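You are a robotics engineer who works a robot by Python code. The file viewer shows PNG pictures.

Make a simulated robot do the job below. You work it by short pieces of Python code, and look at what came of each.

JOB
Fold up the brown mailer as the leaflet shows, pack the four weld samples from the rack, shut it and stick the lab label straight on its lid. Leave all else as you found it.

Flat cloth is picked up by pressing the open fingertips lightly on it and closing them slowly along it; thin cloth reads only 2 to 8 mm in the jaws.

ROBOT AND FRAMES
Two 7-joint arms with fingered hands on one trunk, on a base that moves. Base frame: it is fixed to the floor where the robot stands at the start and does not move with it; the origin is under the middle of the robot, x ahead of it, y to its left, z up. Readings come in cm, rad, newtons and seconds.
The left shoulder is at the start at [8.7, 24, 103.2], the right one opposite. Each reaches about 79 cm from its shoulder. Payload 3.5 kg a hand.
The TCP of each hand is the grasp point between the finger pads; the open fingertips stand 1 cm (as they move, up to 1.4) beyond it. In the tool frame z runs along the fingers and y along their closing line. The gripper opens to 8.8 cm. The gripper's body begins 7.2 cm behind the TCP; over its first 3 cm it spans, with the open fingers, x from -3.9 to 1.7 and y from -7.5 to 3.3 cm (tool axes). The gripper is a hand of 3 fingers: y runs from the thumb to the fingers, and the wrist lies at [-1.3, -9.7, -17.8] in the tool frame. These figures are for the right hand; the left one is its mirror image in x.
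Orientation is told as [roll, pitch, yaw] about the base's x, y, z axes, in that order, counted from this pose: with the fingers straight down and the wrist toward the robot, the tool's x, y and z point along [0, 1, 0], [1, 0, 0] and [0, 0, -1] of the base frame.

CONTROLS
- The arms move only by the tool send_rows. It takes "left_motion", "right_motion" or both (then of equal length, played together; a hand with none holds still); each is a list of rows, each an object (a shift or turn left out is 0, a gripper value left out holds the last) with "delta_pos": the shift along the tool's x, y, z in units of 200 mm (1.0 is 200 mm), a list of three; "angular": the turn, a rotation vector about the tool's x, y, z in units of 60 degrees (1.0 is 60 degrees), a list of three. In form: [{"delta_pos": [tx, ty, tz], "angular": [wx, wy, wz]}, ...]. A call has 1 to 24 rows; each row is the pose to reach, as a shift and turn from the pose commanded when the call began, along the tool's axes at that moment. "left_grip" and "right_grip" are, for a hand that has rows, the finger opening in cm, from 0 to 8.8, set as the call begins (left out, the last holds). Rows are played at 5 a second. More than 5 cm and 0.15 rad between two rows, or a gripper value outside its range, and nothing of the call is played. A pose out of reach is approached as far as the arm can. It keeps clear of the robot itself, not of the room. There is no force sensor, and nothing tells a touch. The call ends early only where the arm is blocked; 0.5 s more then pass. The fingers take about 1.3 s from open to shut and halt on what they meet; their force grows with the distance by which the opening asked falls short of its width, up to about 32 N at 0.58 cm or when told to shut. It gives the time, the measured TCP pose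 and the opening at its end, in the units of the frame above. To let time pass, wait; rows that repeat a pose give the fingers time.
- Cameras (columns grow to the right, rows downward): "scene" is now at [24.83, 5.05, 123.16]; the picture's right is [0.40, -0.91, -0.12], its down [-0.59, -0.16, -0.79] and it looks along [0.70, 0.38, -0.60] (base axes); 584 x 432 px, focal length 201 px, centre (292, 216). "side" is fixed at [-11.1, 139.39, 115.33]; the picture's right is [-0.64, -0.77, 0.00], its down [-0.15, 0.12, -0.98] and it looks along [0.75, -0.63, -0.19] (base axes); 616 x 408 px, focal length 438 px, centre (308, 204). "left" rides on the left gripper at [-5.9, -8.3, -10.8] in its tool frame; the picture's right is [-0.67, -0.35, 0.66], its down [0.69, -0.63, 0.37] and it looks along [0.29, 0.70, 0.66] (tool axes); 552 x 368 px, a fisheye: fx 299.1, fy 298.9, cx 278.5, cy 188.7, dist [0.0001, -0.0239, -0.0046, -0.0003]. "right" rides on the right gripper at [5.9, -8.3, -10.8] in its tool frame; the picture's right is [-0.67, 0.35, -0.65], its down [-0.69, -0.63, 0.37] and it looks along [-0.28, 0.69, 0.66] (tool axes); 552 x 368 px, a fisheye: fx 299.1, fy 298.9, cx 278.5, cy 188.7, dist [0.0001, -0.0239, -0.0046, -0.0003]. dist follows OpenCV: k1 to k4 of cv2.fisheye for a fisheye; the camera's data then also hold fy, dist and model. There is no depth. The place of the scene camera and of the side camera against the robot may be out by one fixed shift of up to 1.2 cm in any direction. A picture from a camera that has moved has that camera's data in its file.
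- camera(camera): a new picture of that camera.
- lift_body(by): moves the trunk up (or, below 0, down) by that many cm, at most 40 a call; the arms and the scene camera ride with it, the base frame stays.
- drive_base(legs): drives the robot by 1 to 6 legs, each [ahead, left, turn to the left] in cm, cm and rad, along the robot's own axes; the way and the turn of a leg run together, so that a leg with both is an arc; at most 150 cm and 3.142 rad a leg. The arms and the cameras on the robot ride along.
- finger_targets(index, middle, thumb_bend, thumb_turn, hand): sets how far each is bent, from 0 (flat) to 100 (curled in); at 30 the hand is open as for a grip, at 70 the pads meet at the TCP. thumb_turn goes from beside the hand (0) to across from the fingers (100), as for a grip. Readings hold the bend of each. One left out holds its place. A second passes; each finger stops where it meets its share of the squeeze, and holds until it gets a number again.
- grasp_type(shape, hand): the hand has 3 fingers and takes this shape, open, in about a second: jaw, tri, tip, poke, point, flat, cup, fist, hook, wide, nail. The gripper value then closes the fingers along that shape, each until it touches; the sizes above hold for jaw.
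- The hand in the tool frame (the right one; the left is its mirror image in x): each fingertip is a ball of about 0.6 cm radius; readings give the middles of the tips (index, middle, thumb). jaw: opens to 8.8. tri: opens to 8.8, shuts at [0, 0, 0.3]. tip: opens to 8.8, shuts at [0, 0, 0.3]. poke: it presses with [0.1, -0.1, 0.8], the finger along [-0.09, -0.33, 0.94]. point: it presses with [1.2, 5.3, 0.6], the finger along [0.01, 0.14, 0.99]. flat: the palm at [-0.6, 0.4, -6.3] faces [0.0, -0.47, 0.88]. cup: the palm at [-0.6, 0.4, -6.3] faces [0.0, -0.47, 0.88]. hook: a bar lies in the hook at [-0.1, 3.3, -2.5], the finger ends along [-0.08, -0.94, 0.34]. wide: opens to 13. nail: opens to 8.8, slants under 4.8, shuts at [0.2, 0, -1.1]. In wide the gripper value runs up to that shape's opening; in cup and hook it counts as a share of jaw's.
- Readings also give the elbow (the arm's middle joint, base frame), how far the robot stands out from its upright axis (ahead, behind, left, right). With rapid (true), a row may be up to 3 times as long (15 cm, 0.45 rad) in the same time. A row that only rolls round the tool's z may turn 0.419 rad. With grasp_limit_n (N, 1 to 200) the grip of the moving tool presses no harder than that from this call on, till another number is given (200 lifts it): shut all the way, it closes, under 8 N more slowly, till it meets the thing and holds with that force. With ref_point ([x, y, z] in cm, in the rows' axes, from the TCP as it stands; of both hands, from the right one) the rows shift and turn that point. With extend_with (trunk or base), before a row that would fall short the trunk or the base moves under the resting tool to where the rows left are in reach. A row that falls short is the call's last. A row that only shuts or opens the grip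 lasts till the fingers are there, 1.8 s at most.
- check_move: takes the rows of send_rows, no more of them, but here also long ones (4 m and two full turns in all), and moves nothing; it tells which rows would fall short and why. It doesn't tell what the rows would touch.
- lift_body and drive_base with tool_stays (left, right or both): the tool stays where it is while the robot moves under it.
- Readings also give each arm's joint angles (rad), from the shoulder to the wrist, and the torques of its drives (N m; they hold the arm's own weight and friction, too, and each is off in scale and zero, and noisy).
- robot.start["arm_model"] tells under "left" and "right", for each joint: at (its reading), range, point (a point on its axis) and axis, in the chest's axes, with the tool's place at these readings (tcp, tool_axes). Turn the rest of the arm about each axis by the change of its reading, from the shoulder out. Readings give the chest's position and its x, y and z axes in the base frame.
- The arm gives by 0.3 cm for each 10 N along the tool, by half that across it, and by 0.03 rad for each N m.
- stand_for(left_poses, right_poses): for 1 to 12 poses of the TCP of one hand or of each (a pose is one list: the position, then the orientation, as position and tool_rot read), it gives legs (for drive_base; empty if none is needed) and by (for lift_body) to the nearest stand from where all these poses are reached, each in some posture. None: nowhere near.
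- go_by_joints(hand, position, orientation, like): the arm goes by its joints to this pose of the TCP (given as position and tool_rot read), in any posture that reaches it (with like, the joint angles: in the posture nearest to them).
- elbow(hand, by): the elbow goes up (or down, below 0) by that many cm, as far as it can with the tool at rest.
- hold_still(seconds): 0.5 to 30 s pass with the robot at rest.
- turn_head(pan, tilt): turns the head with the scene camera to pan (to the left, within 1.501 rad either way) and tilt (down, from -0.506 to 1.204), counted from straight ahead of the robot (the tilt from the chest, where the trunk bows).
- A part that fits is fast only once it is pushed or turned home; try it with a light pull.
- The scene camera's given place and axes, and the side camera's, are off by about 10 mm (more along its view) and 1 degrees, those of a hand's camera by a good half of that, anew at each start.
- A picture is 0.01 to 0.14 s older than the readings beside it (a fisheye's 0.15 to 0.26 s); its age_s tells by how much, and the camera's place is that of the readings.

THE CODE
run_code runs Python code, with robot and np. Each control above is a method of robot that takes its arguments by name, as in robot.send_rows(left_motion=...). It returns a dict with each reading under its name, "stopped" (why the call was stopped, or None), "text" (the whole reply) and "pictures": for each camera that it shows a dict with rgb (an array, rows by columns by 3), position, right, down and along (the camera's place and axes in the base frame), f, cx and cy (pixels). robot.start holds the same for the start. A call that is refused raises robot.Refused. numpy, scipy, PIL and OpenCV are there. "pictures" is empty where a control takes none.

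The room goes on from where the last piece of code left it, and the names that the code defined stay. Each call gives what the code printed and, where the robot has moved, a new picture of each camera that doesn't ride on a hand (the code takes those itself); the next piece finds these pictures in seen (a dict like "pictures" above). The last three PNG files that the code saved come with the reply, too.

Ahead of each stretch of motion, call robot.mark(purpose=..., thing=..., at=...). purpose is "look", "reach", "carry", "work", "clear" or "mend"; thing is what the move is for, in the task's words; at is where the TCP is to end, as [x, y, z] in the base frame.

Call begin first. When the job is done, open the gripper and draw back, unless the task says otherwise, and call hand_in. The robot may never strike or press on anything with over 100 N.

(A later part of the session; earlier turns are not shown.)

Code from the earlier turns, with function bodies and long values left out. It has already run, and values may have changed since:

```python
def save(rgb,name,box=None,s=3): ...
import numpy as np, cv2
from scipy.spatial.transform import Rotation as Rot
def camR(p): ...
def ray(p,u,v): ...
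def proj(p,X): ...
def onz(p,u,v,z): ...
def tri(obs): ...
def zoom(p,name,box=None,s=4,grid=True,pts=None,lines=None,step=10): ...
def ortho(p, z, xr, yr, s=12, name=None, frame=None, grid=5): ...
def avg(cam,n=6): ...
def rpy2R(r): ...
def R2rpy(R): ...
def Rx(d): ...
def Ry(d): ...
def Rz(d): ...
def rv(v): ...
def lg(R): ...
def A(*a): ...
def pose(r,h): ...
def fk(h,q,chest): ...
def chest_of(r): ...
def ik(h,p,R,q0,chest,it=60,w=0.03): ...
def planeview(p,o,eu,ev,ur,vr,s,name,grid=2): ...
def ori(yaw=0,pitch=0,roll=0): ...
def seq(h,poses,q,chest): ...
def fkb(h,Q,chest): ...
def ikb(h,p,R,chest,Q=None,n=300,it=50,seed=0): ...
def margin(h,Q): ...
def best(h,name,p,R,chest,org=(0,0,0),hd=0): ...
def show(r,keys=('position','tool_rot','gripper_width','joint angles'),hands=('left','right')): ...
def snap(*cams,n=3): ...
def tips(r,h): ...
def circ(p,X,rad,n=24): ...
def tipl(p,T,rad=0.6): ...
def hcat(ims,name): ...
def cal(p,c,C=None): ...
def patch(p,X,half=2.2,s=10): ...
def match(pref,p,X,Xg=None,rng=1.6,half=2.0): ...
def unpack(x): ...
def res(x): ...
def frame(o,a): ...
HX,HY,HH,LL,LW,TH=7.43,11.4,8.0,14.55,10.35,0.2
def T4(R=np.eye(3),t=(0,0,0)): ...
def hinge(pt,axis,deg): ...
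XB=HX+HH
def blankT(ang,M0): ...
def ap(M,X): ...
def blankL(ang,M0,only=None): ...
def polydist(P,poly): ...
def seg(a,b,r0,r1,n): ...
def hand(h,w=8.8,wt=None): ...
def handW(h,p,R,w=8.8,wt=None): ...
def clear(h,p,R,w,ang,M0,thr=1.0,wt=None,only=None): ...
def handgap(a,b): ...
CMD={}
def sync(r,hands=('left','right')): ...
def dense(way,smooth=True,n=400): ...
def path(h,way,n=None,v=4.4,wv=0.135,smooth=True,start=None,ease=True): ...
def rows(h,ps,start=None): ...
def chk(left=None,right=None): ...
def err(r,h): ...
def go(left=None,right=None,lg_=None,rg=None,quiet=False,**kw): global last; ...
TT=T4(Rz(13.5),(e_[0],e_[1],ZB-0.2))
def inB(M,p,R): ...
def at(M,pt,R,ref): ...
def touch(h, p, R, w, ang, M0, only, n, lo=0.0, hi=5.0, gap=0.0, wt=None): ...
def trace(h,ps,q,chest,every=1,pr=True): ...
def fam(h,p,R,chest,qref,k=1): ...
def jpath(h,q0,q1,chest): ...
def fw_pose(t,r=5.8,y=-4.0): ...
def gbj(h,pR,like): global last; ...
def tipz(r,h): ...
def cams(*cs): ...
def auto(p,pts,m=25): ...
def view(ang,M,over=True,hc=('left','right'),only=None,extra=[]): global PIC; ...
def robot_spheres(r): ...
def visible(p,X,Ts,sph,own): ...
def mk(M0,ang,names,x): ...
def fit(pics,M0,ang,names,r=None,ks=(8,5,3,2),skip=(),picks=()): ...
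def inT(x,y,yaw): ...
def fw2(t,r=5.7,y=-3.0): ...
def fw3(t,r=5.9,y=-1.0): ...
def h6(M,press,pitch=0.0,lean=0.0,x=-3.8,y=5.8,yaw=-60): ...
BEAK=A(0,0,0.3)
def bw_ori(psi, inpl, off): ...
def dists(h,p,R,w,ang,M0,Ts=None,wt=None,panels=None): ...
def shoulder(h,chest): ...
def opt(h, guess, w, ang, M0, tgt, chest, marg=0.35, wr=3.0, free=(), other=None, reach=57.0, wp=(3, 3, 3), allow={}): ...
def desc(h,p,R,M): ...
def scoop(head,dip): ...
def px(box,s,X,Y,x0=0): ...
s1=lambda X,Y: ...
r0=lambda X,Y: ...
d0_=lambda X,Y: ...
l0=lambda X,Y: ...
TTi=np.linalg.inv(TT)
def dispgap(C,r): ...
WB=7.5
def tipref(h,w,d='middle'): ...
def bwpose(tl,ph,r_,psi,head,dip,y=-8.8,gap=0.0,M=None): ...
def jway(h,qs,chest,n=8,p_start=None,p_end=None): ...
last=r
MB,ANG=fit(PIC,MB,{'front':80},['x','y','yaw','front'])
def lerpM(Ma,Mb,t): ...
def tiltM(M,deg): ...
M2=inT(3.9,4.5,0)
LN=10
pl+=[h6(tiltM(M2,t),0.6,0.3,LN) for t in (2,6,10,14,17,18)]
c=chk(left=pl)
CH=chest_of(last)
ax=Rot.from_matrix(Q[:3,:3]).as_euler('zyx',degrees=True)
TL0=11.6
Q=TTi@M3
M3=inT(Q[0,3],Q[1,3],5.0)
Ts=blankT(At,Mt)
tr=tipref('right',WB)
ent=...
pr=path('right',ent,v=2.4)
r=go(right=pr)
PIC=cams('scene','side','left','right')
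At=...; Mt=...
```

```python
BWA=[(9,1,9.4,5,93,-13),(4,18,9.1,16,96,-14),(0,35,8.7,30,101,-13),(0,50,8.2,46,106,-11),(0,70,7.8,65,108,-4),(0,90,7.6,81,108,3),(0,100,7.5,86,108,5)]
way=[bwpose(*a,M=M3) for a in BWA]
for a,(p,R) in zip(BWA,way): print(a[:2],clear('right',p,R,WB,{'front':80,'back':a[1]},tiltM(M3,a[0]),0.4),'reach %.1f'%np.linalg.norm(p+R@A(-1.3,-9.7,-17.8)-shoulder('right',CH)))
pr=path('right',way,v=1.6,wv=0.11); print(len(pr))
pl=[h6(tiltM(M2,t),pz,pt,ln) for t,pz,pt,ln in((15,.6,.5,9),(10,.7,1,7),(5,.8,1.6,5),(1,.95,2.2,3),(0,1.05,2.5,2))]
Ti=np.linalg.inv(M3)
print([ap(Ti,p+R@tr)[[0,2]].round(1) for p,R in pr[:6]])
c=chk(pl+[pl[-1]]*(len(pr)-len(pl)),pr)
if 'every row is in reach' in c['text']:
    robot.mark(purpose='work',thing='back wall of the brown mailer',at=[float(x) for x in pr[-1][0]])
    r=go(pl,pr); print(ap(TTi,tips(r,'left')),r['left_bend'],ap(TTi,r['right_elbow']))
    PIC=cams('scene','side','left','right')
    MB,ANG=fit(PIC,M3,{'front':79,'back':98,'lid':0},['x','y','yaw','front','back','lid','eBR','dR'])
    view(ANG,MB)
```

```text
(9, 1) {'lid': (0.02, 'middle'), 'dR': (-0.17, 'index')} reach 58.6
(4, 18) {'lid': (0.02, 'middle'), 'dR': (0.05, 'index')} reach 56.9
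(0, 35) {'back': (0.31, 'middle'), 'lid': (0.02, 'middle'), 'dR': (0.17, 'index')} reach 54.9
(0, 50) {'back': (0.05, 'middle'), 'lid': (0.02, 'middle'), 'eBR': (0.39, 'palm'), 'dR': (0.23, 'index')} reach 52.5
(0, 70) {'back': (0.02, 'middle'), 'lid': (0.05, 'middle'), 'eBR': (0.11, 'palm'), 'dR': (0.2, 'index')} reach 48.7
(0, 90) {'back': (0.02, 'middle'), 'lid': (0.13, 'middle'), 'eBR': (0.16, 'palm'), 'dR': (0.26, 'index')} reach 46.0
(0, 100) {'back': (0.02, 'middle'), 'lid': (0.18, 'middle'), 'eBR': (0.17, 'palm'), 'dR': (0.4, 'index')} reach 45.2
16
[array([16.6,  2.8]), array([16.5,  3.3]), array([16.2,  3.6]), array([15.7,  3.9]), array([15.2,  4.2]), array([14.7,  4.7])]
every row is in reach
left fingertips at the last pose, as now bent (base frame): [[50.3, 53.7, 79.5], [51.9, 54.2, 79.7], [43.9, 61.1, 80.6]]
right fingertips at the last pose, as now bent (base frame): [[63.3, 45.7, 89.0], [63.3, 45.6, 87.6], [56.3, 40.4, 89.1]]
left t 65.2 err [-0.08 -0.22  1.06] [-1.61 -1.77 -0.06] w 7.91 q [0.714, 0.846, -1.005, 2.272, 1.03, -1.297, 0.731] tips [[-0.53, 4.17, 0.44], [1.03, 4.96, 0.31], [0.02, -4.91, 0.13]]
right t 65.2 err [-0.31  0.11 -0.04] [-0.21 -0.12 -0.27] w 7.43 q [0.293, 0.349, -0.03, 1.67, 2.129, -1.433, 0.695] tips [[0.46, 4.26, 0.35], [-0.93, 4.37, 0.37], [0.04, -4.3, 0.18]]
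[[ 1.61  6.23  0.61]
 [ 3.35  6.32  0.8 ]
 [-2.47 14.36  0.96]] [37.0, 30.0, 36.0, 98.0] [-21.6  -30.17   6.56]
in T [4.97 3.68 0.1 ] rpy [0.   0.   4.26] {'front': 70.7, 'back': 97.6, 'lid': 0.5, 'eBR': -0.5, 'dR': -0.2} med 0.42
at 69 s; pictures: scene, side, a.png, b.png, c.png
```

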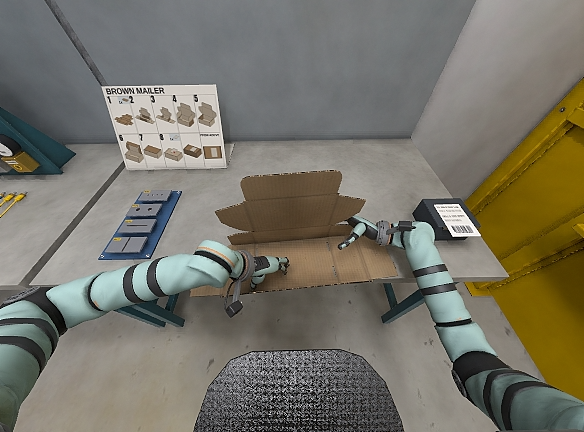

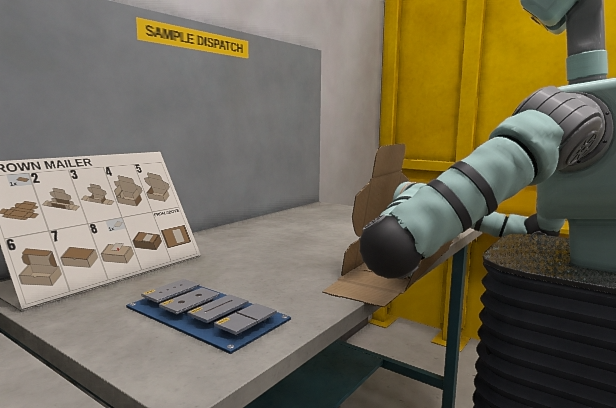

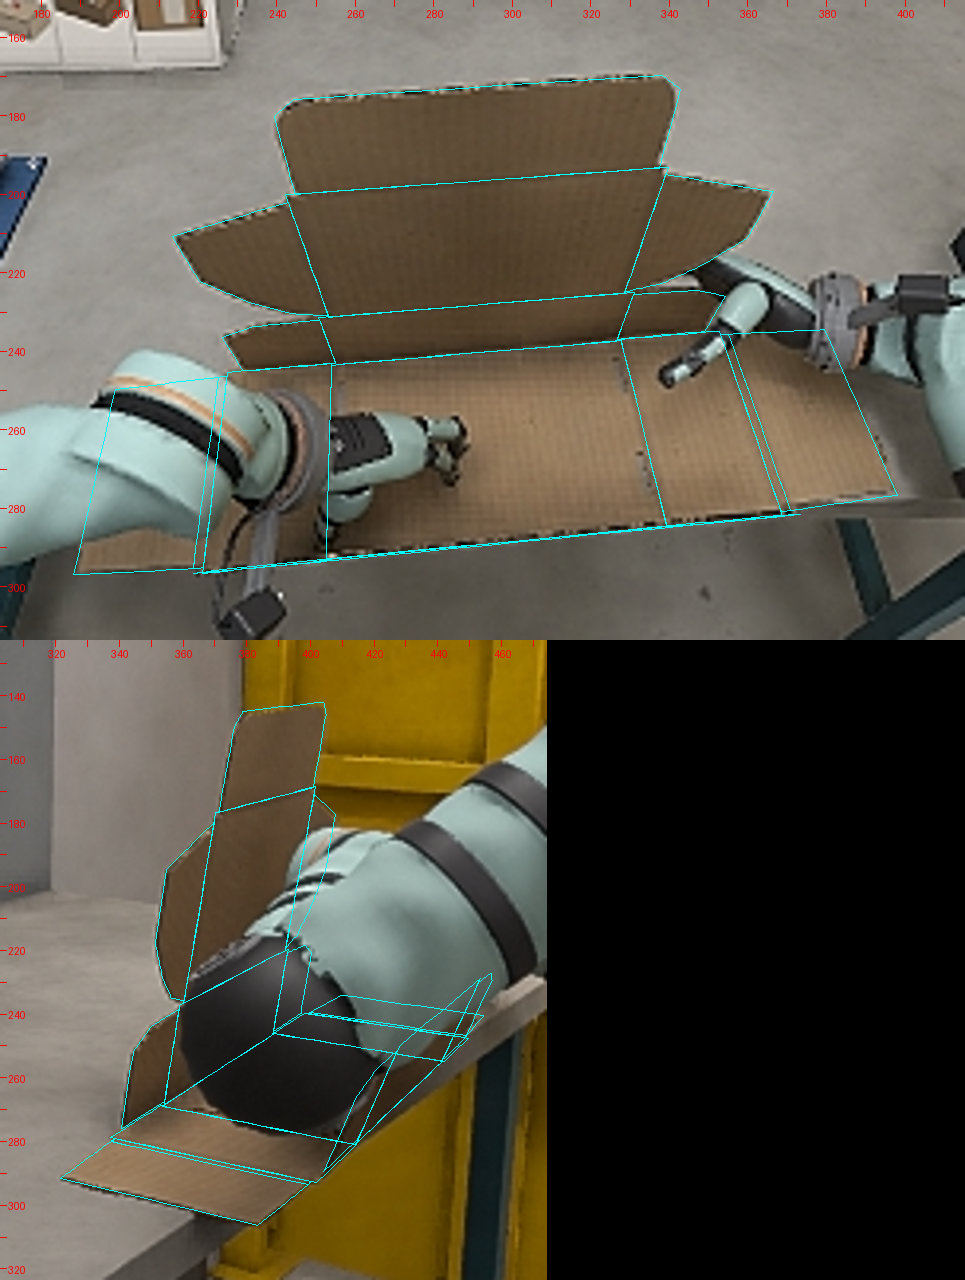

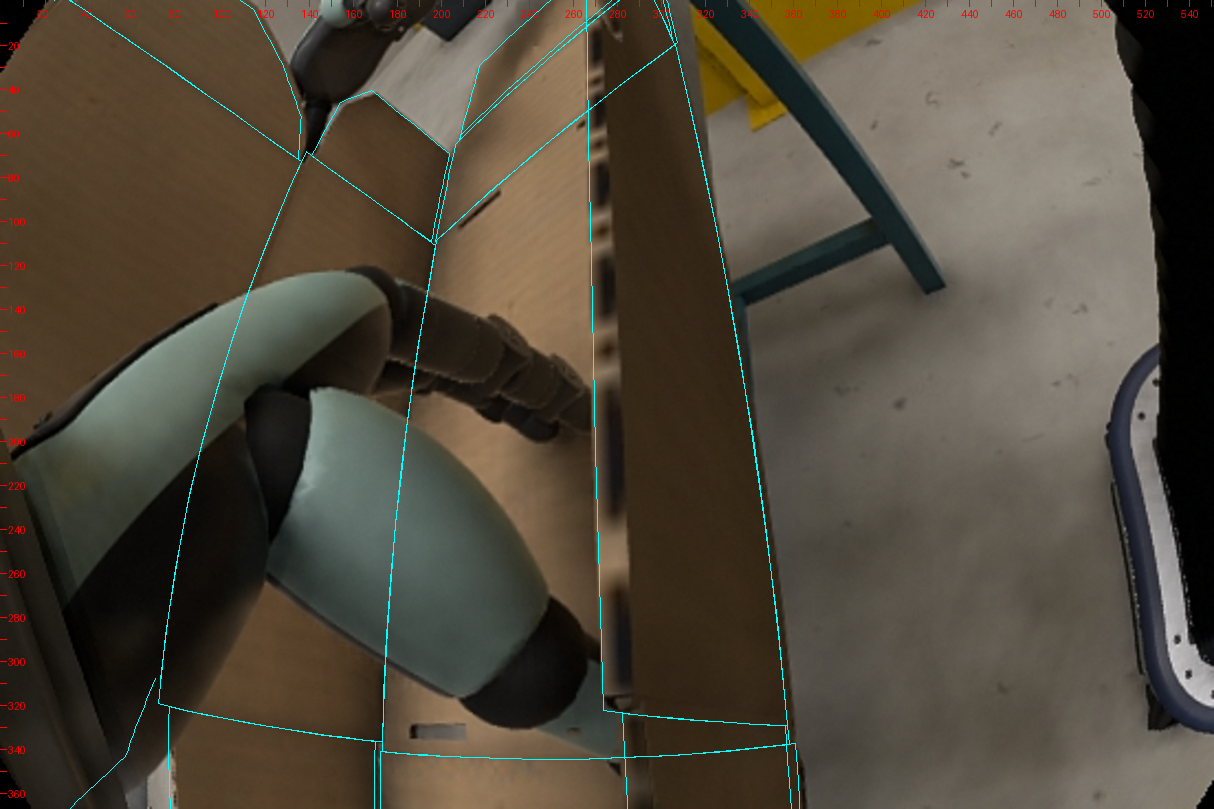

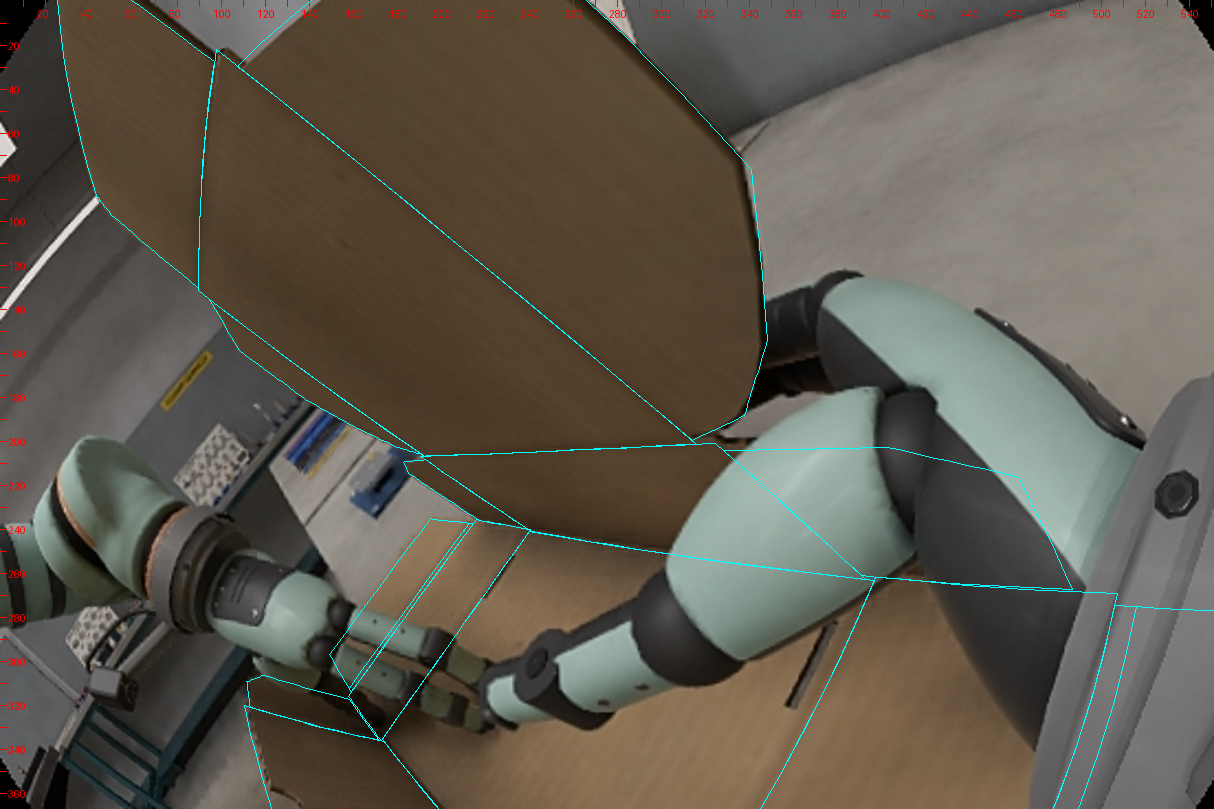

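```python
def rotabout(pR,pt,axis,deg):
    Q=rv(np.array(axis,float)/np.linalg.norm(axis)*np.radians(deg)); return pt+Q@(pR[0]-pt),Q@pR[1]
fc=tips(last,'left')[:2].mean(0); meas=pose(last,'left')
print(ap(np.linalg.inv(MB),tips(last,'left')),clear('left',*meas,8.8,{'front':80},MB,0.5))
for dy,ln in((0,0),(0,10),(-8,8),(-8,14),(-12,16),(-15,20)):
    a=rotabout(meas,fc,[0,0,1],dy); a=rotabout(a,fc,a[1][:,1]*A(1,1,0),ln)
    lim=[]
    for b in (132,138):
        for l in range(0,-50,-2):
            c=clear('left',*a,8.8,{'back':b,'lid':l},MB,0.0,only=['lid','dL','flap','back'])
            if not c and not any(clear('left',*a,8.8,{'back':b,'lid':l2},MB,0.0,only=['lid','dL','flap']) for l2 in range(l,-50,-4)): break
        lim.append(l)
    f=[t for t in range(80,50,-2) if not clear('left',*a,8.8,{'front':t},MB,0.0,only=['front','eFL'])]
    print(dy,ln,'lid bend needed',lim,'front wall max',f[:1])
```

```text
[[-3.17  2.79  0.51]
 [-1.42  2.76  0.7 ]
 [-6.63 11.2   0.86]] {'base': (-0.01, 'middle'), 'front': (0.21, 'thumb'), 'eFL': (0.17, 'thumb'), 'sL': (0.19, 'thumb'), 'table': (0.19, 'middle')}
0 0 lid bend needed [-16, -28] front wall max [80]
0 10 lid bend needed [-8, -18] front wall max [78]
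-8 8 lid bend needed [-14, -24] front wall max [80]
-8 14 lid bend needed [-8, -18] front wall max [80]
-12 16 lid bend needed [-8, -18] front wall max [80]
-15 20 lid bend needed [-6, -16] front wall max [80]
at 69 s; pictures: none, as the robot has not moved
```

```python
fcC=fc+(CMD['left'][0]-meas[0])
def leanL(u,dy=-10,ln=13):
    a=rotabout(CMD0,fcC,[0,0,1],dy*u); return rotabout(a,fcC,a[1][:,1]*A(1,1,0),ln*u)
CMD0=CMD['left']
BWA=[(0,108,7.5,89,108,6),(0,120,7.5,93,107,9),(0,131,7.5,97,107,12),(0,141,7.5,100,107,14)]
way=[bwpose(*a,M=MB) for a in BWA]
for a,(p,R) in zip(BWA,way): print(a[:2],clear('right',p,R,WB,{'front':78,'back':a[1]},MB,1.0))
pr=path('right',way,n=9); pl=[leanL(u) for u in (.1,.3,.55,.8,.95,1,1,1,1)]
c=chk(pl,pr)
if 'every row is in reach' in c['text']:
    robot.mark(purpose='work',thing='back wall of the brown mailer',at=[float(x) for x in pr[-1][0]])
    r=go(pl,pr); print(ap(TTi,tips(r,'left')),r['left_bend'],ap(TTi,r['right_elbow']))
    PIC=cams('scene','side','left','right')
    Mx,Ax=fit(PIC,MB,{'front':76,'back':134,'lid':-12,'eBR':-8,'eBL':-8},['x','y','yaw','front','back','lid','eBR','dR','dL','flap'])
    view(Ax,Mx)
```

```text
(0, 108) {'back': (0.02, 'middle'), 'lid': (0.18, 'middle'), 'eBR': (0.21, 'palm'), 'dR': (0.54, 'index')}
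(0, 120) {'back': (0.02, 'middle'), 'lid': (0.18, 'middle'), 'eBR': (0.42, 'palm'), 'dR': (0.72, 'middle')}
(0, 131) {'back': (0.02, 'middle'), 'lid': (0.18, 'middle'), 'eBR': (0.67, 'palm'), 'dR': (0.72, 'thumb')}
(0, 141) {'back': (0.02, 'middle'), 'lid': (0.18, 'middle'), 'eBR': (0.76, 'middle'), 'dR': (0.1, 'thumb')}
every row is in reach
left fingertips at the last pose, as now bent (base frame): [[50.4, 54.0, 79.4], [51.9, 53.9, 79.8], [45.5, 61.7, 80.2]]
right fingertips at the last pose, as now bent (base frame): [[58.1, 44.0, 86.8], [58.6, 43.9, 85.4], [51.5, 38.7, 84.8]]
left t 73.3 err [-0.21 -0.17  1.28] [-2.18 -1.74 -0.42] w 7.9 q [0.719, 0.85, -1.066, 2.316, 0.867, -1.297, 0.572] tips [[-0.42, 4.28, 0.37], [0.91, 5.12, 0.28], [0.02, -4.91, 0.13]]
right t 73.3 err [-0.09  0.1   0.19] [ 0.39 -0.4  -0.58] w 7.7 q [0.115, 0.262, 0.033, 1.782, 2.122, -1.496, 0.36] tips [[0.45, 4.49, 0.31], [-0.81, 4.7, 0.3], [0.04, -4.3, 0.18]]
[[ 1.67  6.4   0.79]
 [ 3.14  6.05  1.23]
 [-1.17 15.15  1.08]] [36.0, 30.0, 36.0, 98.0] [-27.18 -27.8    5.11]
in T [5.21 3.62 0.1 ] rpy [0.   0.   4.43] {'front': 69.8, 'back': 136.1, 'lid': -11.8, 'eBR': 0.6, 'eBL': -8.0, 'dR': 1.4, 'dL': -4.0, 'flap': 1.2} med 0.7
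at 77 s; pictures: scene, side, a.png, b.png, c.png
```

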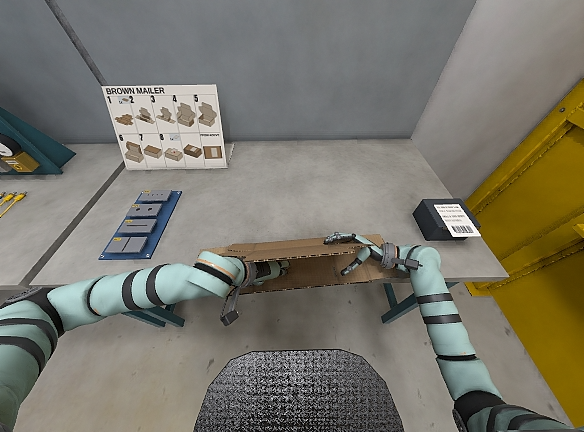

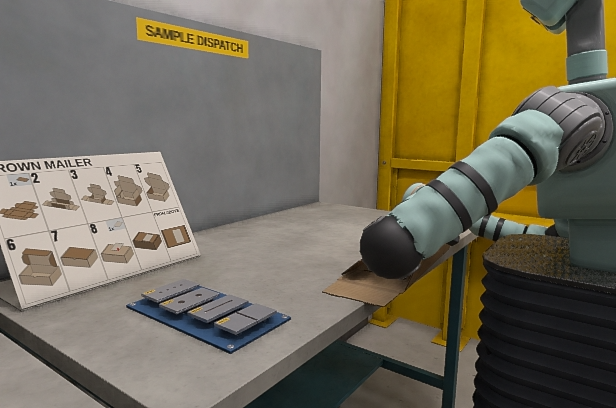

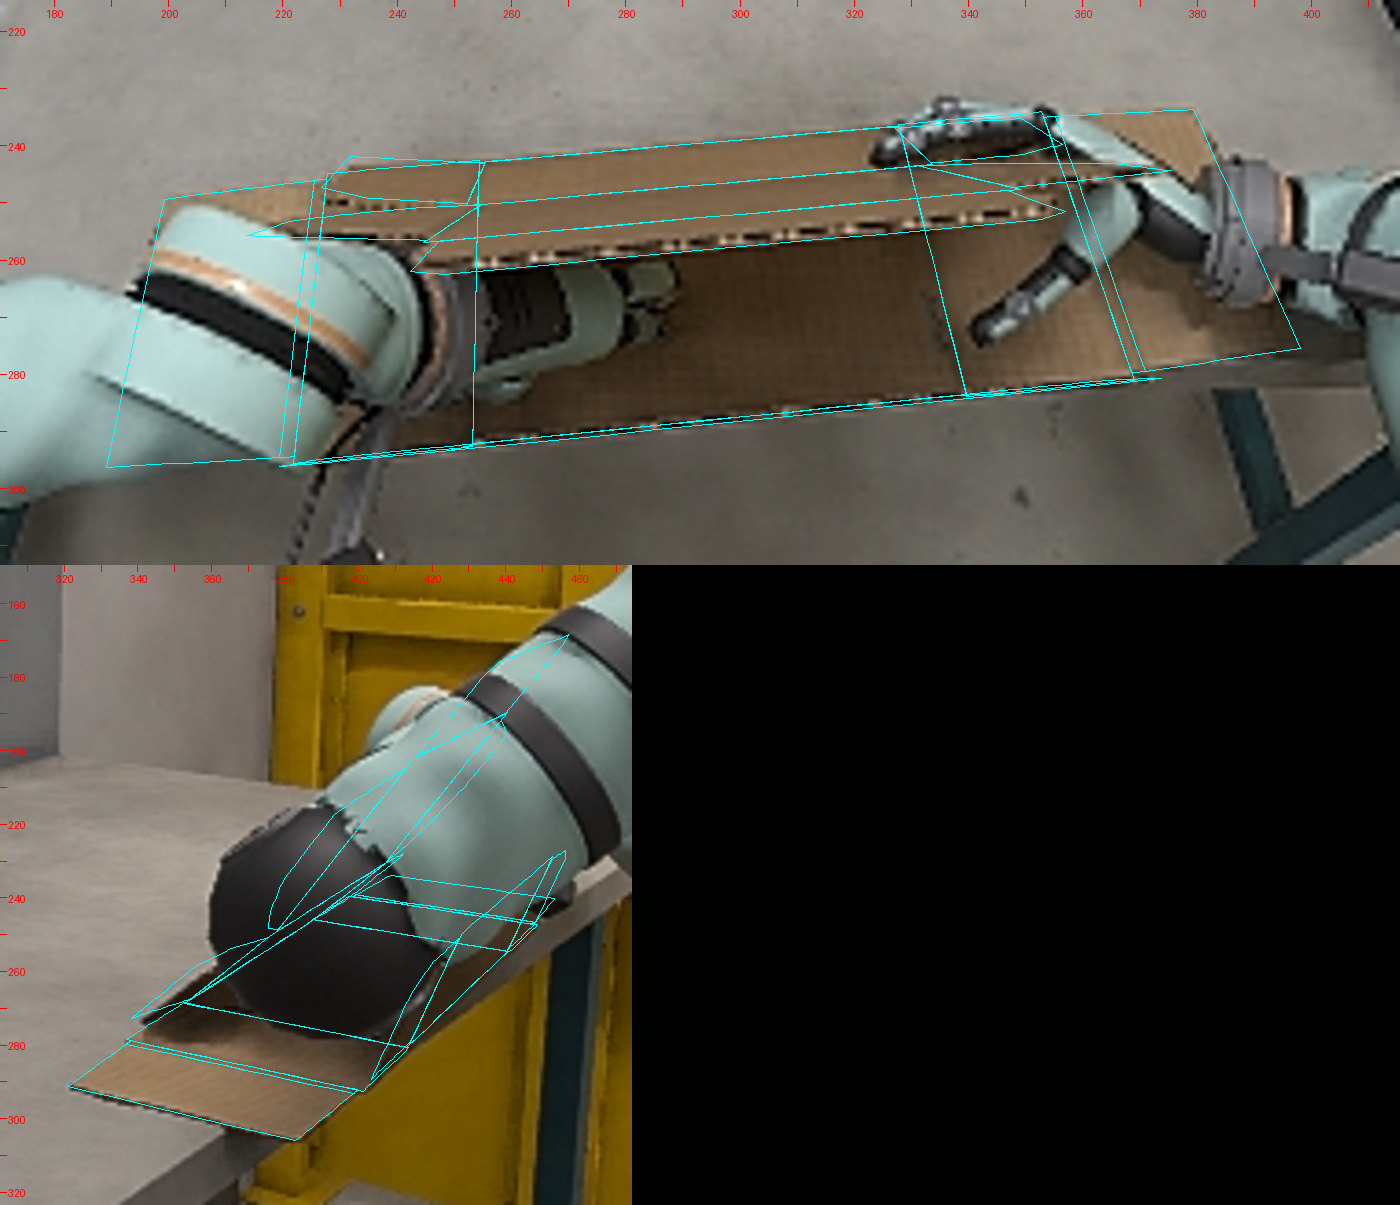

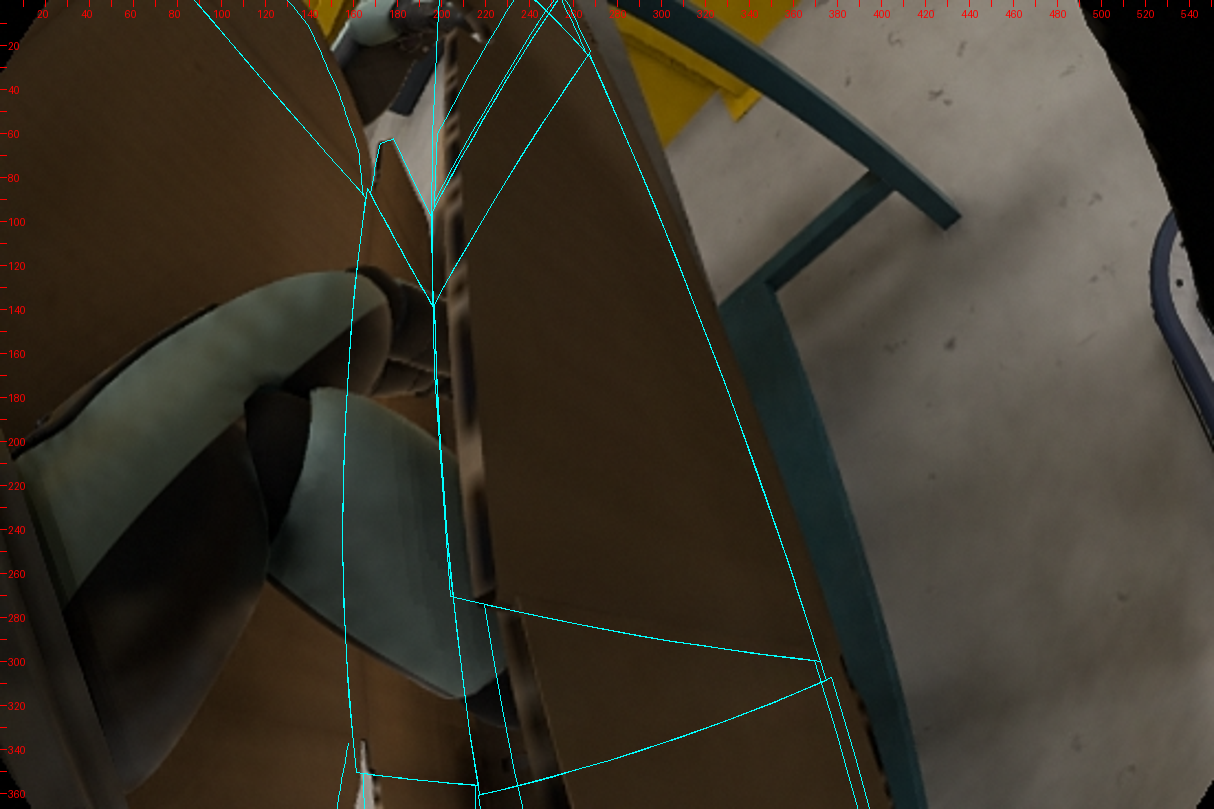

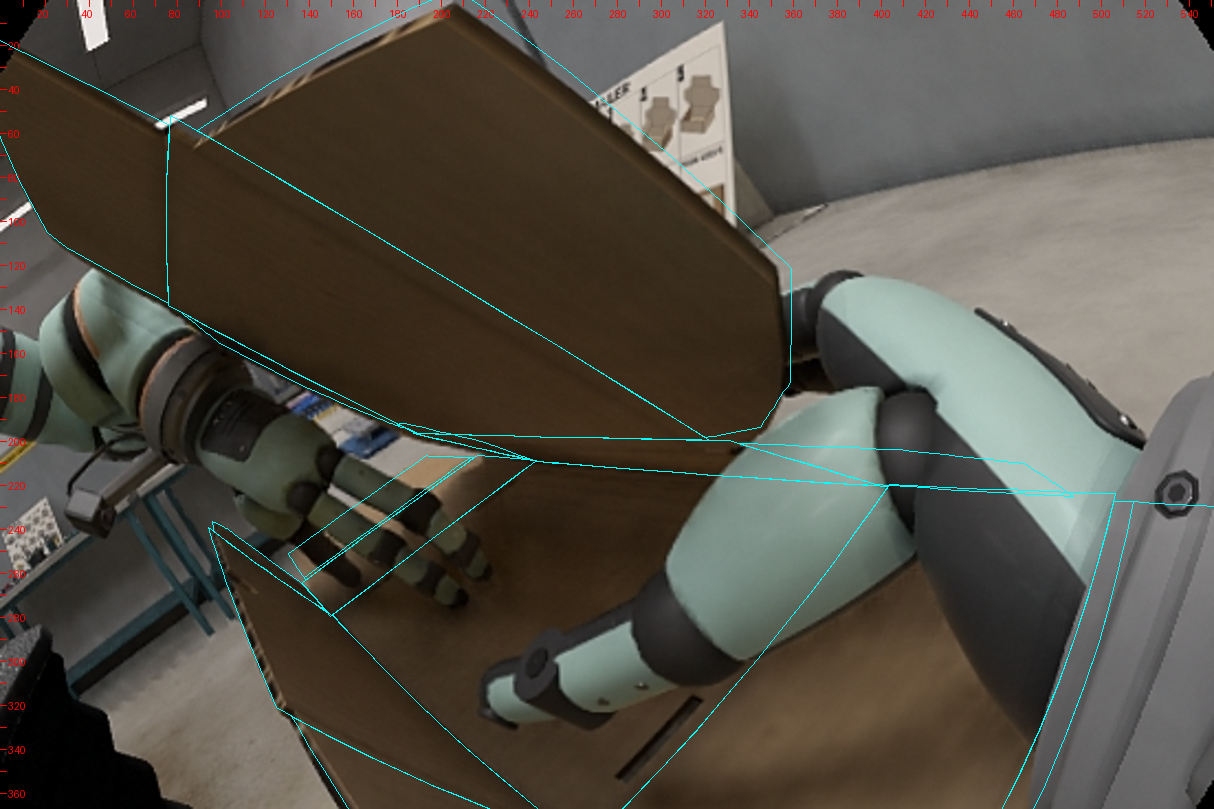

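```python
Mx2=MB@T4(t=(0.1,0,0))
way=[bwpose(0,146,7.5,101,107,15,M=Mx2)]
pr=path('right',way,n=2,ease=False); pr.append(pr[-1])
way=[bwpose(*a,M=Mx2) for a in [(0,131,7.5,97,107,12),(0,115,7.5,92,107,8),(0,100,7.5,86,108,5),(0,85,7.6,80,108,3),(0,72,7.7,78,107,3)]]
pr+=path('right',way,start=pr[-1],v=2.0)
p,R=pr[-1]; out=[(p+MB[:3,:3]@A(0.3,-5,0.2),R),(p+MB[:3,:3]@A(0.3,-11.5,0.0),R)]
pr+=path('right',out,start=pr[-1],v=3.5)
pl=[leanL(1)]*4+[leanL(1,-10,l) for l in (11,8,5,2,0)]
for p,R in pr[-6:]: print(clear('right',p,R,WB,{'front':78,'back':79},MB,0.8),'disp %.1f'%dispgap(*handW('right',p,R,WB)[:2]))
c=chk(pl+[pl[-1]]*(len(pr)-len(pl)),pr)
```

```text
{'eBR': (0.32, 'palm')} disp 6.8
{} disp 5.5
{} disp 2.9
{} disp 0.4
{} disp -1.3
{} disp -1.4
every row is in reach
left fingertips at the last pose, as now bent (base frame): [[50.3, 53.8, 79.5], [51.8, 54.0, 79.7], [45.6, 61.8, 80.3]]
right fingertips at the last pose, as now bent (base frame): [[70.6, 35.8, 88.6], [70.4, 35.6, 87.3], [63.5, 30.9, 89.9]]
at 79 s; pictures: scene, side
```

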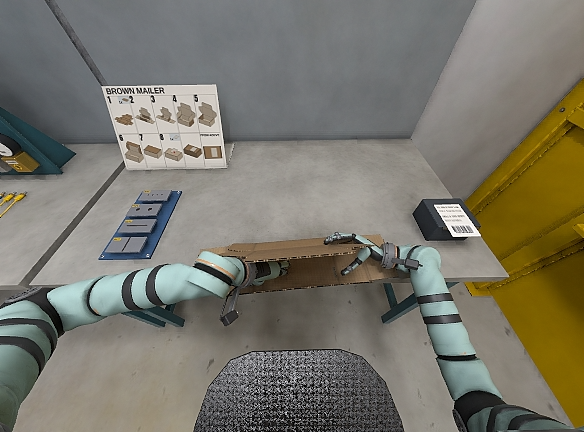

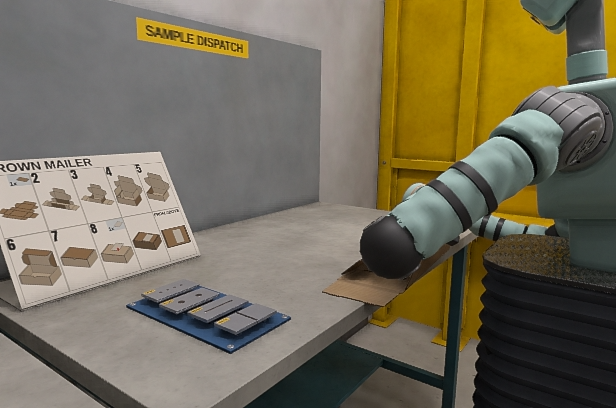

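```python
def armgap(h,p,R,w,elbow=None):
    C,r,N=handW(h,p,R,w); wr=p+R@A(1.3 if h=='left' else -1.3,-9.7,-17.8); e=np.array(last[h+'_elbow']) if elbow is None else elbow
    e=wr+(e-wr)/np.linalg.norm(e-wr)*29
    return dispgap(np.r_[C,np.linspace(wr,e,10)],np.r_[r,np.full(10,4.4)])
pr=path('right',[bwpose(0,146,7.5,101,107,15,M=Mx2)],n=2,ease=False); pr.append(pr[-1])
way=[bwpose(*a,M=Mx2) for a in [(0,131,7.5,97,107,12),(0,115,7.5,92,107,9),(0,100,7.5,87,108,7),(0,85,7.5,82,108,6),(0,73,7.4,80,107,7)]]
way+=[bwpose(0,72,6.8,84,104,17,y=-14.5,M=Mx2),bwpose(0,74,6.0,95,97,32,y=-20.5,M=Mx2)]
pr+=path('right',way,start=pr[-1],v=2.4)
ok=True
for p,R in pr[-9:]:
    c=clear('right',p,R,WB,{'front':78,'back':79},MB,0.8); g=armgap('right',p,R,WB); print(c,'disp %.1f'%g); ok&=g>2
c=chk(pl+[pl[-1]]*(len(pr)-len(pl)),pr)
if ok and 'every row is in reach' in c['text']:
    r=go(pl[:3],pr[:3]); PIC=cams('scene','side','left','right')
    Mx,Ax=fit(PIC,Mx,dict(Ax,back=139,lid=-15),['x','y','yaw','back','lid','eBR','dR','dL','flap'],ks=(4,3,2))
    robot.mark(purpose='clear',thing='back wall of the brown mailer',at=[float(x) for x in pr[-1][0]])
    r=go(pl[3:],pr[3:]); print(ap(TTi,tips(r,'left')),r['left_bend'],ap(TTi,r['right_elbow']))
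    PIC=cams('scene','side','left','right')
    MB,ANG=fit(PIC,MB,{'front':72,'back':78,'lid':-2},['x','y','yaw','front','back','lid','eBR','eBL','dR','dL','flap','eFR'])
    view(ANG,MB)
```

```text
{'eBR': (0.73, 'middle')} disp 6.6
{'back': (-0.57, 'middle'), 'lid': (-0.24, 'middle'), 'eBR': (-0.68, 'middle'), 'dR': (-0.14, 'middle')} disp 6.4
{'back': (0.45, 'middle'), 'lid': (0.33, 'index'), 'eBR': (0.31, 'palm'), 'dR': (0.25, 'index')} disp 6.9
{} disp 6.0
{} disp 4.5
{'eBR': (0.73, 'index')} disp 3.3
{'eBR': (0.74, 'index')} disp 2.6
{} disp 2.5
{} disp 2.7
every row is in reach
left fingertips at the last pose, as now bent (base frame): [[50.3, 53.8, 79.5], [51.8, 54.0, 79.7], [45.6, 61.8, 80.3]]
right fingertips at the last pose, as now bent (base frame): [[69.0, 35.7, 87.0], [69.5, 35.1, 85.8], [61.5, 31.4, 86.0]]
left t 82.5 err [-0.2  -0.13  1.28] [-2.32 -1.84 -0.42] w 7.91 q [0.717, 0.852, -1.065, 2.316, 0.862, -1.293, 0.574] tips [[-0.43, 4.29, 0.42], [0.91, 5.12, 0.28], [0.02, -4.91, 0.13]]
right t 82.5 err [-0.01  0.18  0.4 ] [ 0.67 -0.91 -0.58] w 7.47 q [0.11, 0.257, 0.037, 1.778, 2.124, -1.503, 0.321] tips [[0.5, 4.32, 0.23], [-0.76, 4.57, 0.23], [0.04, -4.3, 0.18]]
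in T [5.09 3.64 0.1 ] rpy [0.   0.   4.13] {'front': 69.8, 'back': 139.0, 'lid': -15.7, 'eBR': -6.1, 'eBL': -8.0, 'dR': 0.9, 'dL': -5.4, 'flap': 1.0} med 0.57
left t 87.0 err [ 0.05 -0.15  1.16] [-2.16 -1.58 -0.03] w 7.88 q [0.782, 0.897, -1.035, 2.206, 1.175, -1.148, 0.454] tips [[-0.49, 4.03, 0.38], [0.9, 5.0, 0.39], [0.02, -4.91, 0.13]]
right t 87.0 err [-0.17 -0.05 -0.06] [-0.11  0.14 -0.09] w 7.43 q [0.262, 0.508, 0.117, 1.714, 1.915, -1.426, 0.499] tips [[0.5, 4.32, 0.23], [-1.06, 4.32, 0.23], [0.04, -4.3, 0.18]]
[[ 1.74  6.57  0.79]
 [ 3.38  6.14  0.84]
 [-0.85 15.14  1.04]] [38.0, 30.0, 36.0, 98.0] [-22.49 -34.55   8.37]
in T [4.95 3.59 0.1 ] rpy [0.   0.   4.13] {'front': 70.2, 'back': 73.4, 'lid': 0.1, 'eBR': -0.1, 'eBL': -1.3, 'dR': 0.1, 'dL': -0.8, 'flap': -1.4, 'eFR': -0.8} med 0.49
at 91 s; pictures: scene, side, a.png, b.png, c.png
```

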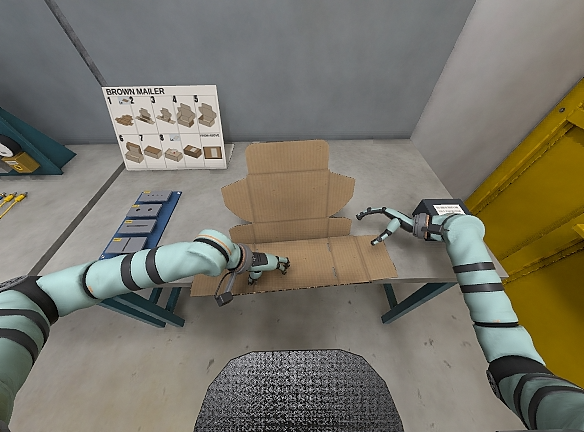

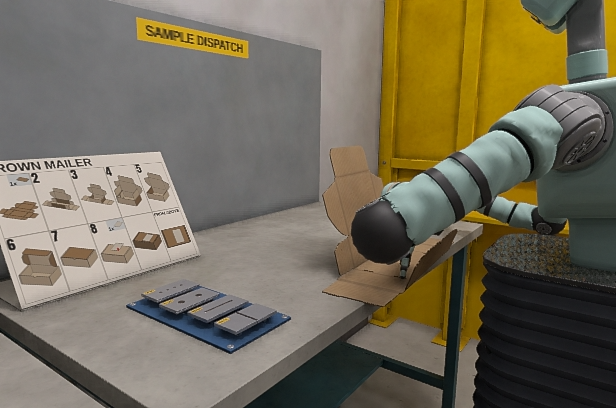

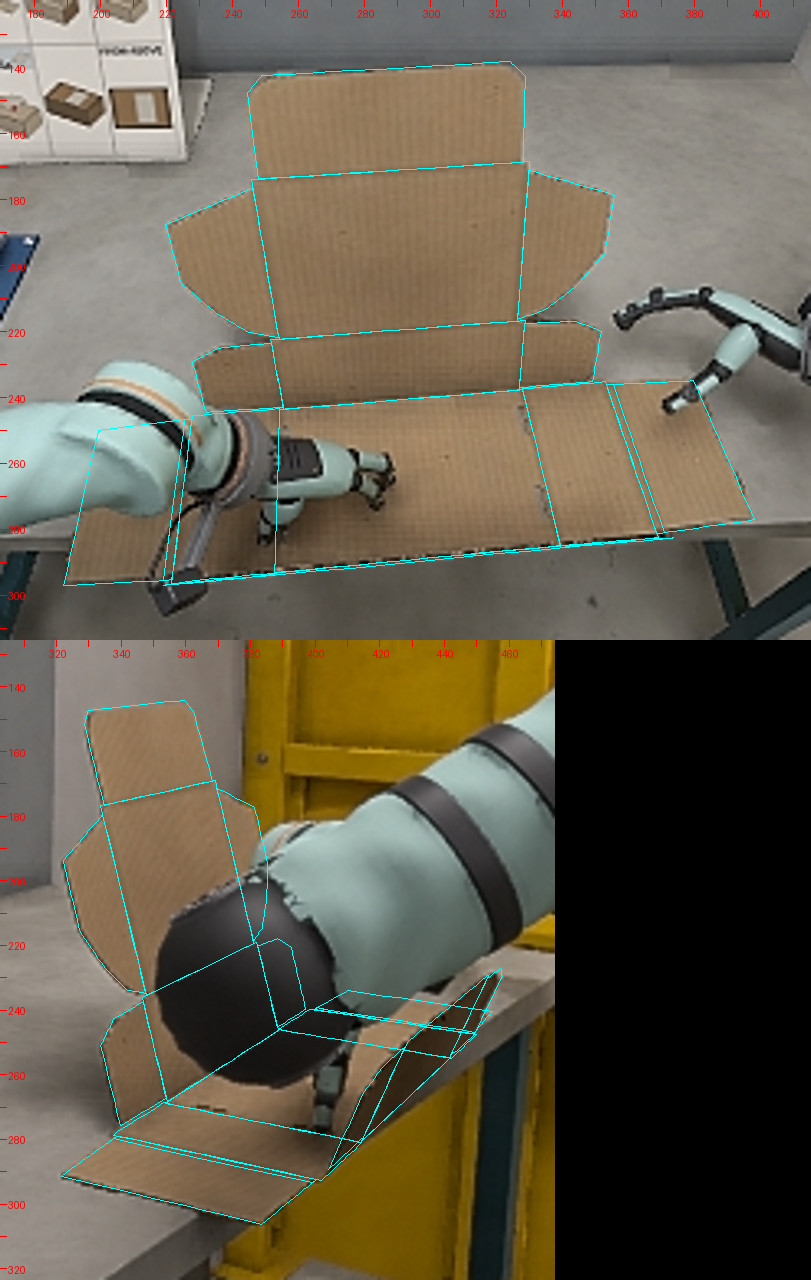

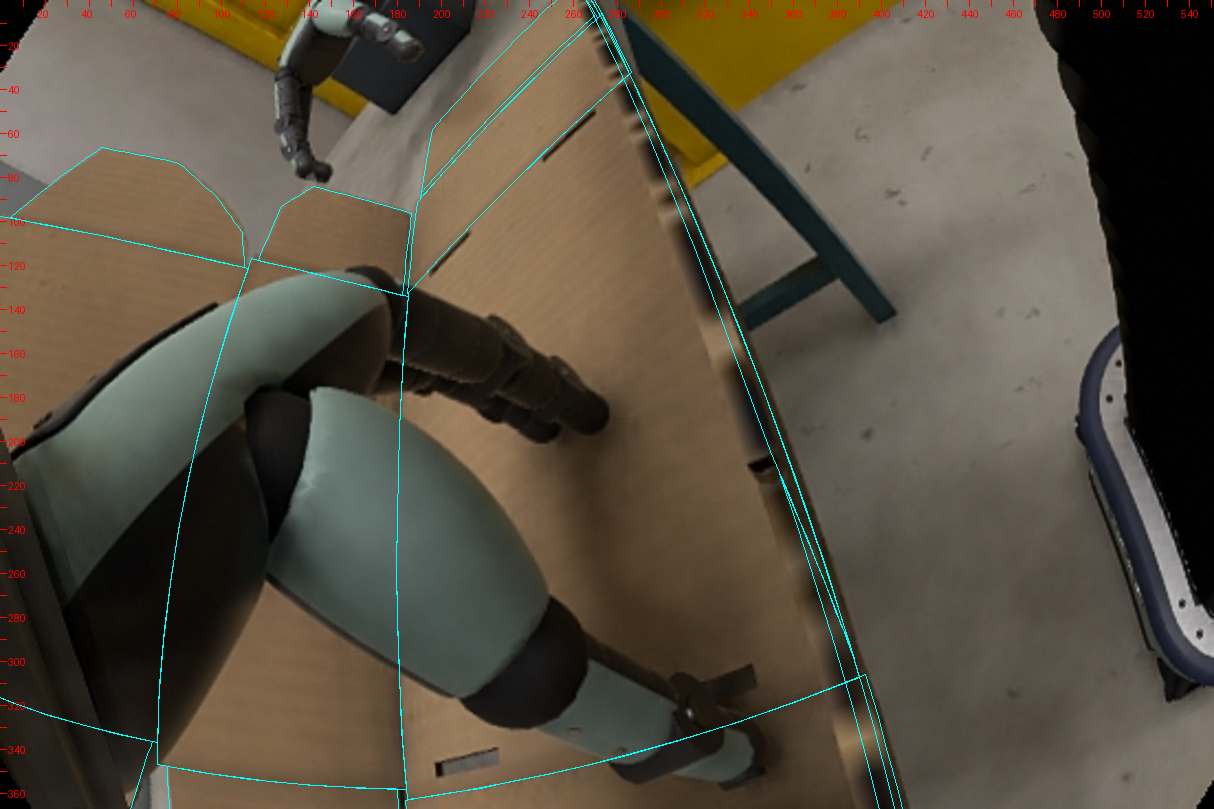

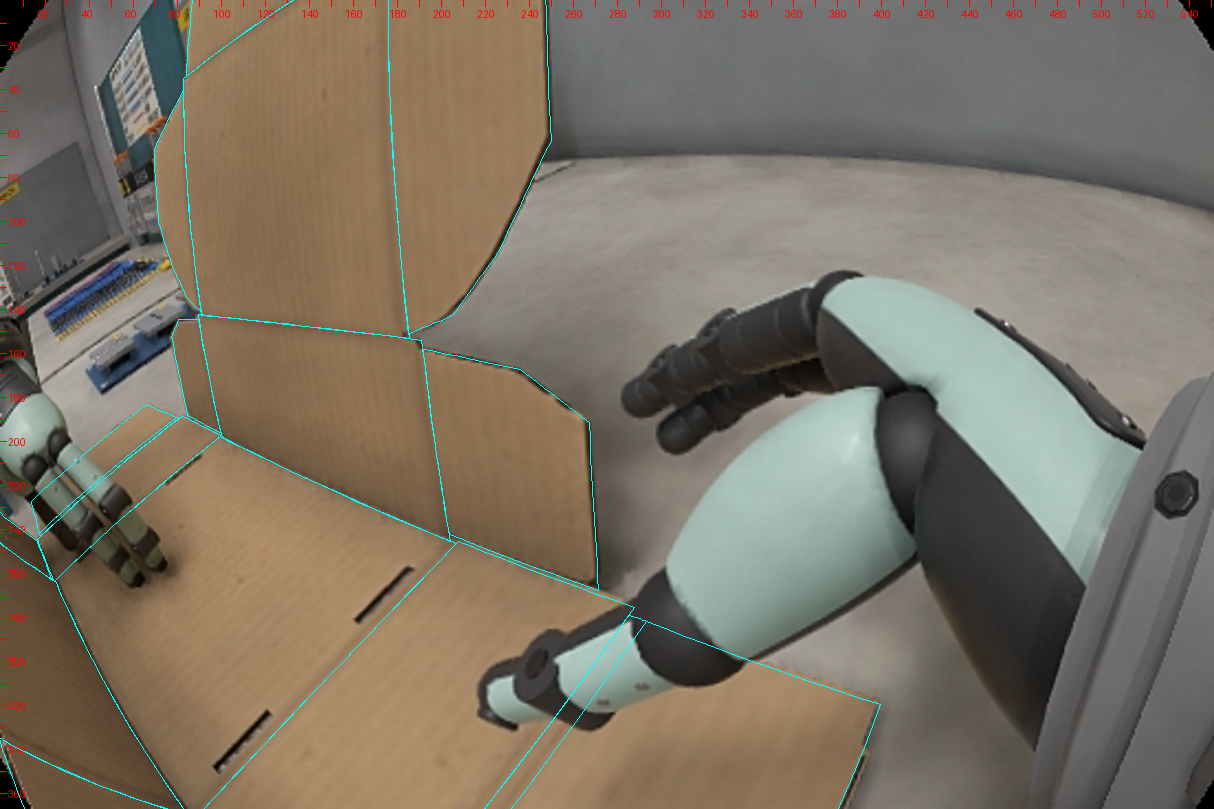

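```python
src12=r'''
def hs(h,head,dip,roll=0):
    # handshake pose: camera side up, z along the heading, dipping; roll>0 turns the palm down
    s=1 if h=='right' else -1
    R=Rz(head)@Ry(dip)@Rx(-s*roll)@np.array([[0,0,s],[0,-s,0],[1,0,0]],float).T
    return R
def onpanel(h,M,ang,pn,loc,R,w,ref,only=None,gap=0.0,side=-1,hi=4.0):
    Ts=blankT(ang,M); Rw=M[:3,:3]@R; p=ap(Ts[pn],[loc[0],loc[1],0])-Rw@np.array(ref,float)
    return touch(h,p,Rw,w,ang,M,only or [pn],Ts[pn][:3,2]*side,lo=-1,hi=hi,gap=gap)
def contact(h,p,R,w,ang,M,pn):
    D,C,r,N=dists(h,p,R,w,ang,M,panels=[pn]); i=D[pn].argmin(); return str(N[i]),ap(np.linalg.inv(blankT(ang,M)[pn]),C[i])[:2].round(1)
'''
open('h12.py','w').write(src12); exec(src12)
print(hs('right',90,0), np.linalg.det(hs('right',90,0)), np.linalg.det(hs('left',-90,0)), hs('right',90,0,90)[:,1], hs('left',-90,0,90)[:,1], hs('left',-90,0)[:,1])
print(desc('right',*CMD['right'],MB))
base={'front':70,'back':73}
EB=[(0,75,7.5,100,32),(20,83,7.5,100,32),(45,83,7.5,98,34),(90,76,0.3,90,40),(120,67,0.3,82,44),(150,60,0.3,76,46)]
wB=[]
for e,b,w,hd,dp in EB:
    a=dict(base,back=b,eBR=e); ref=(tipref('right',w)+tipref('right',w,'index'))/2 if w>1 else BEAK
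    p,R=onpanel('right',MB,a,'eBR',(HX+3.2,-16.5),hs('right',hd,dp,8),w,ref); wB.append((p,R))
    print(e,contact('right',p,R,w,a,MB,'eBR'),clear('right',p,R,w,a,MB,1.2),handgap((*pose(last,'left'),8.8),(p,R,w)),'disp %.1f'%armgap('right',p,R,w),ap(np.linalg.inv(MB),p).round(1))
```

```text
[[ 0.  1.  0.]
 [ 0. -0.  1.]
 [ 1.  0.  0.]] 1.0 1.0 [ 0. -0.  1.] [0. 0. 1.] [1. 0. 0.]
('head 97 dip 32 y', array([0.98, 0.17, 0.07]), 'wr', array([  6., -35.,  14.]))
0 ('index', array([ 12.3, -18.2])) {'eBR': (-0.01, 'index'), 'sR': (1.18, 'thumb')} (20.3, 'index', 'thumb') disp 1.2 [  5.7 -17.8   2.6]
20 ('index', array([ 11.2, -16.3])) {'eBR': (-0.01, 'index')} (19.3, 'middle', 'index') disp 2.7 [  2.8 -17.8   3.2]
45 ('index', array([ 11.2, -16.5])) {'eBR': (-0.01, 'index')} (17.7, 'middle', 'index') disp 5.9 [  0.6 -16.8   3.5]
90 ('index', array([ 11.2, -16. ])) {'eBR': (0.0, 'index')} (14.0, 'middle', 'index') disp 11.7 [  2.9 -12.4   4.6]
120 ('index', array([ 11.3, -16.2])) {'eBR': (-0.04, 'index')} (11.4, 'middle', 'thumb') disp 16.5 [ 3.8 -9.6  5.2]
150 ('index', array([ 11.3, -16.5])) {'eBR': (-0.03, 'index')} (10.1, 'middle', 'thumb') disp 18.6 [ 5.7 -7.1  4.9]
at 91 s; pictures: none, as the robot has not moved
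```

```python
EB=[(-6,73,7.5,103,44),(20,82,7.5,102,42),(48,83,7.5,98,40),(90,76,0.3,90,42),(120,67,0.3,82,44),(150,60,0.3,76,46)]
wB=[]
for e,b,w,hd,dp in EB:
    a=dict(base,back=b,eBR=e); ref=(tipref('right',w)+tipref('right',w,'index'))/2 if w>1 else BEAK
    p,R=onpanel('right',MB,a,'eBR',(HX+3.0,-16.5 if w>1 else -16.8),hs('right',hd,dp,8),w,ref); wB.append((p,R))
    print(e,contact('right',p,R,w,a,MB,'eBR'),clear('right',p,R,w,a,MB,1.0),'disp %.1f'%armgap('right',p,R,w))
p1=path('right',wB[:3],v=2.2); p2=path('right',wB[3:],start=p1[-1],v=1.3)
print([clear('right',p,R,7.5,base,MB,0.5) for p,R in p1[:3]],len(p1),len(p2))
c=chk(right=p1+p2)
if 'every row is in reach' in c['text']:
    robot.mark(purpose='work',thing='back right ear of the brown mailer',at=[float(x) for x in p2[-1][0]])
    r=go(right=p1); r=go(right=p2,rg=0.3)
    PIC=cams('scene','side','left','right')
    MB,ANG=fit(PIC,MB,dict(base,back=62,eBR=146),['x','y','yaw','front','back','lid','eBR'])
    view(ANG,MB)
```

```text
-6 ('index', array([ 13.1, -18.6])) {'eBR': (-0.01, 'index'), 'sR': (0.72, 'thumb'), 'bR': (0.78, 'thumb'), 'table': (0.92, 'thumb')} disp 3.8
20 ('index', array([ 10.9, -16.3])) {'eBR': (-0.02, 'index')} disp 4.6
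48 ('index', array([ 11. , -16.4])) {'eBR': (-0.01, 'index')} disp 7.4
90 ('index', array([ 11. , -16.3])) {'eBR': (-0.01, 'index')} disp 12.3
120 ('index', array([ 11.1, -16.5])) {'eBR': (-0.04, 'index')} disp 16.8
150 ('index', array([ 11.1, -16.8])) {'eBR': (-0.03, 'index')} disp 18.8
[{}, {}, {}] 7 10
every row is in reach
right fingertips at the last pose, as now bent (base frame): [[65.2, 48.1, 85.5], [65.5, 47.0, 84.4], [56.8, 46.2, 84.3]]
right t 94.9 err [-0.14  0.08  0.09] [-0.07  0.02 -0.09] w 7.47 q [0.105, 0.421, 0.056, 1.946, 1.71, -1.403, 0.469] tips [[0.51, 4.48, 0.32], [-1.06, 4.32, 0.23], [0.04, -4.3, 0.18]]
right t 98.2 err [-0.21  0.08 -0.02] [-0.1  -0.14  0.1 ] w 0.35 q [0.19, 0.209, -0.25, 2.107, 0.789, -1.255, 1.073] tips [[0.41, 0.41, 0.22], [-0.88, 0.16, 0.11], [0.03, 0.06, -0.1]]
in T [4.88 3.62 0.1 ] rpy [0.   0.   3.78] {'front': 70.4, 'back': 53.5, 'eBR': 132.7, 'lid': 1.6} med 0.49
at 102 s; pictures: scene, side, a.png, b.png, c.png
```

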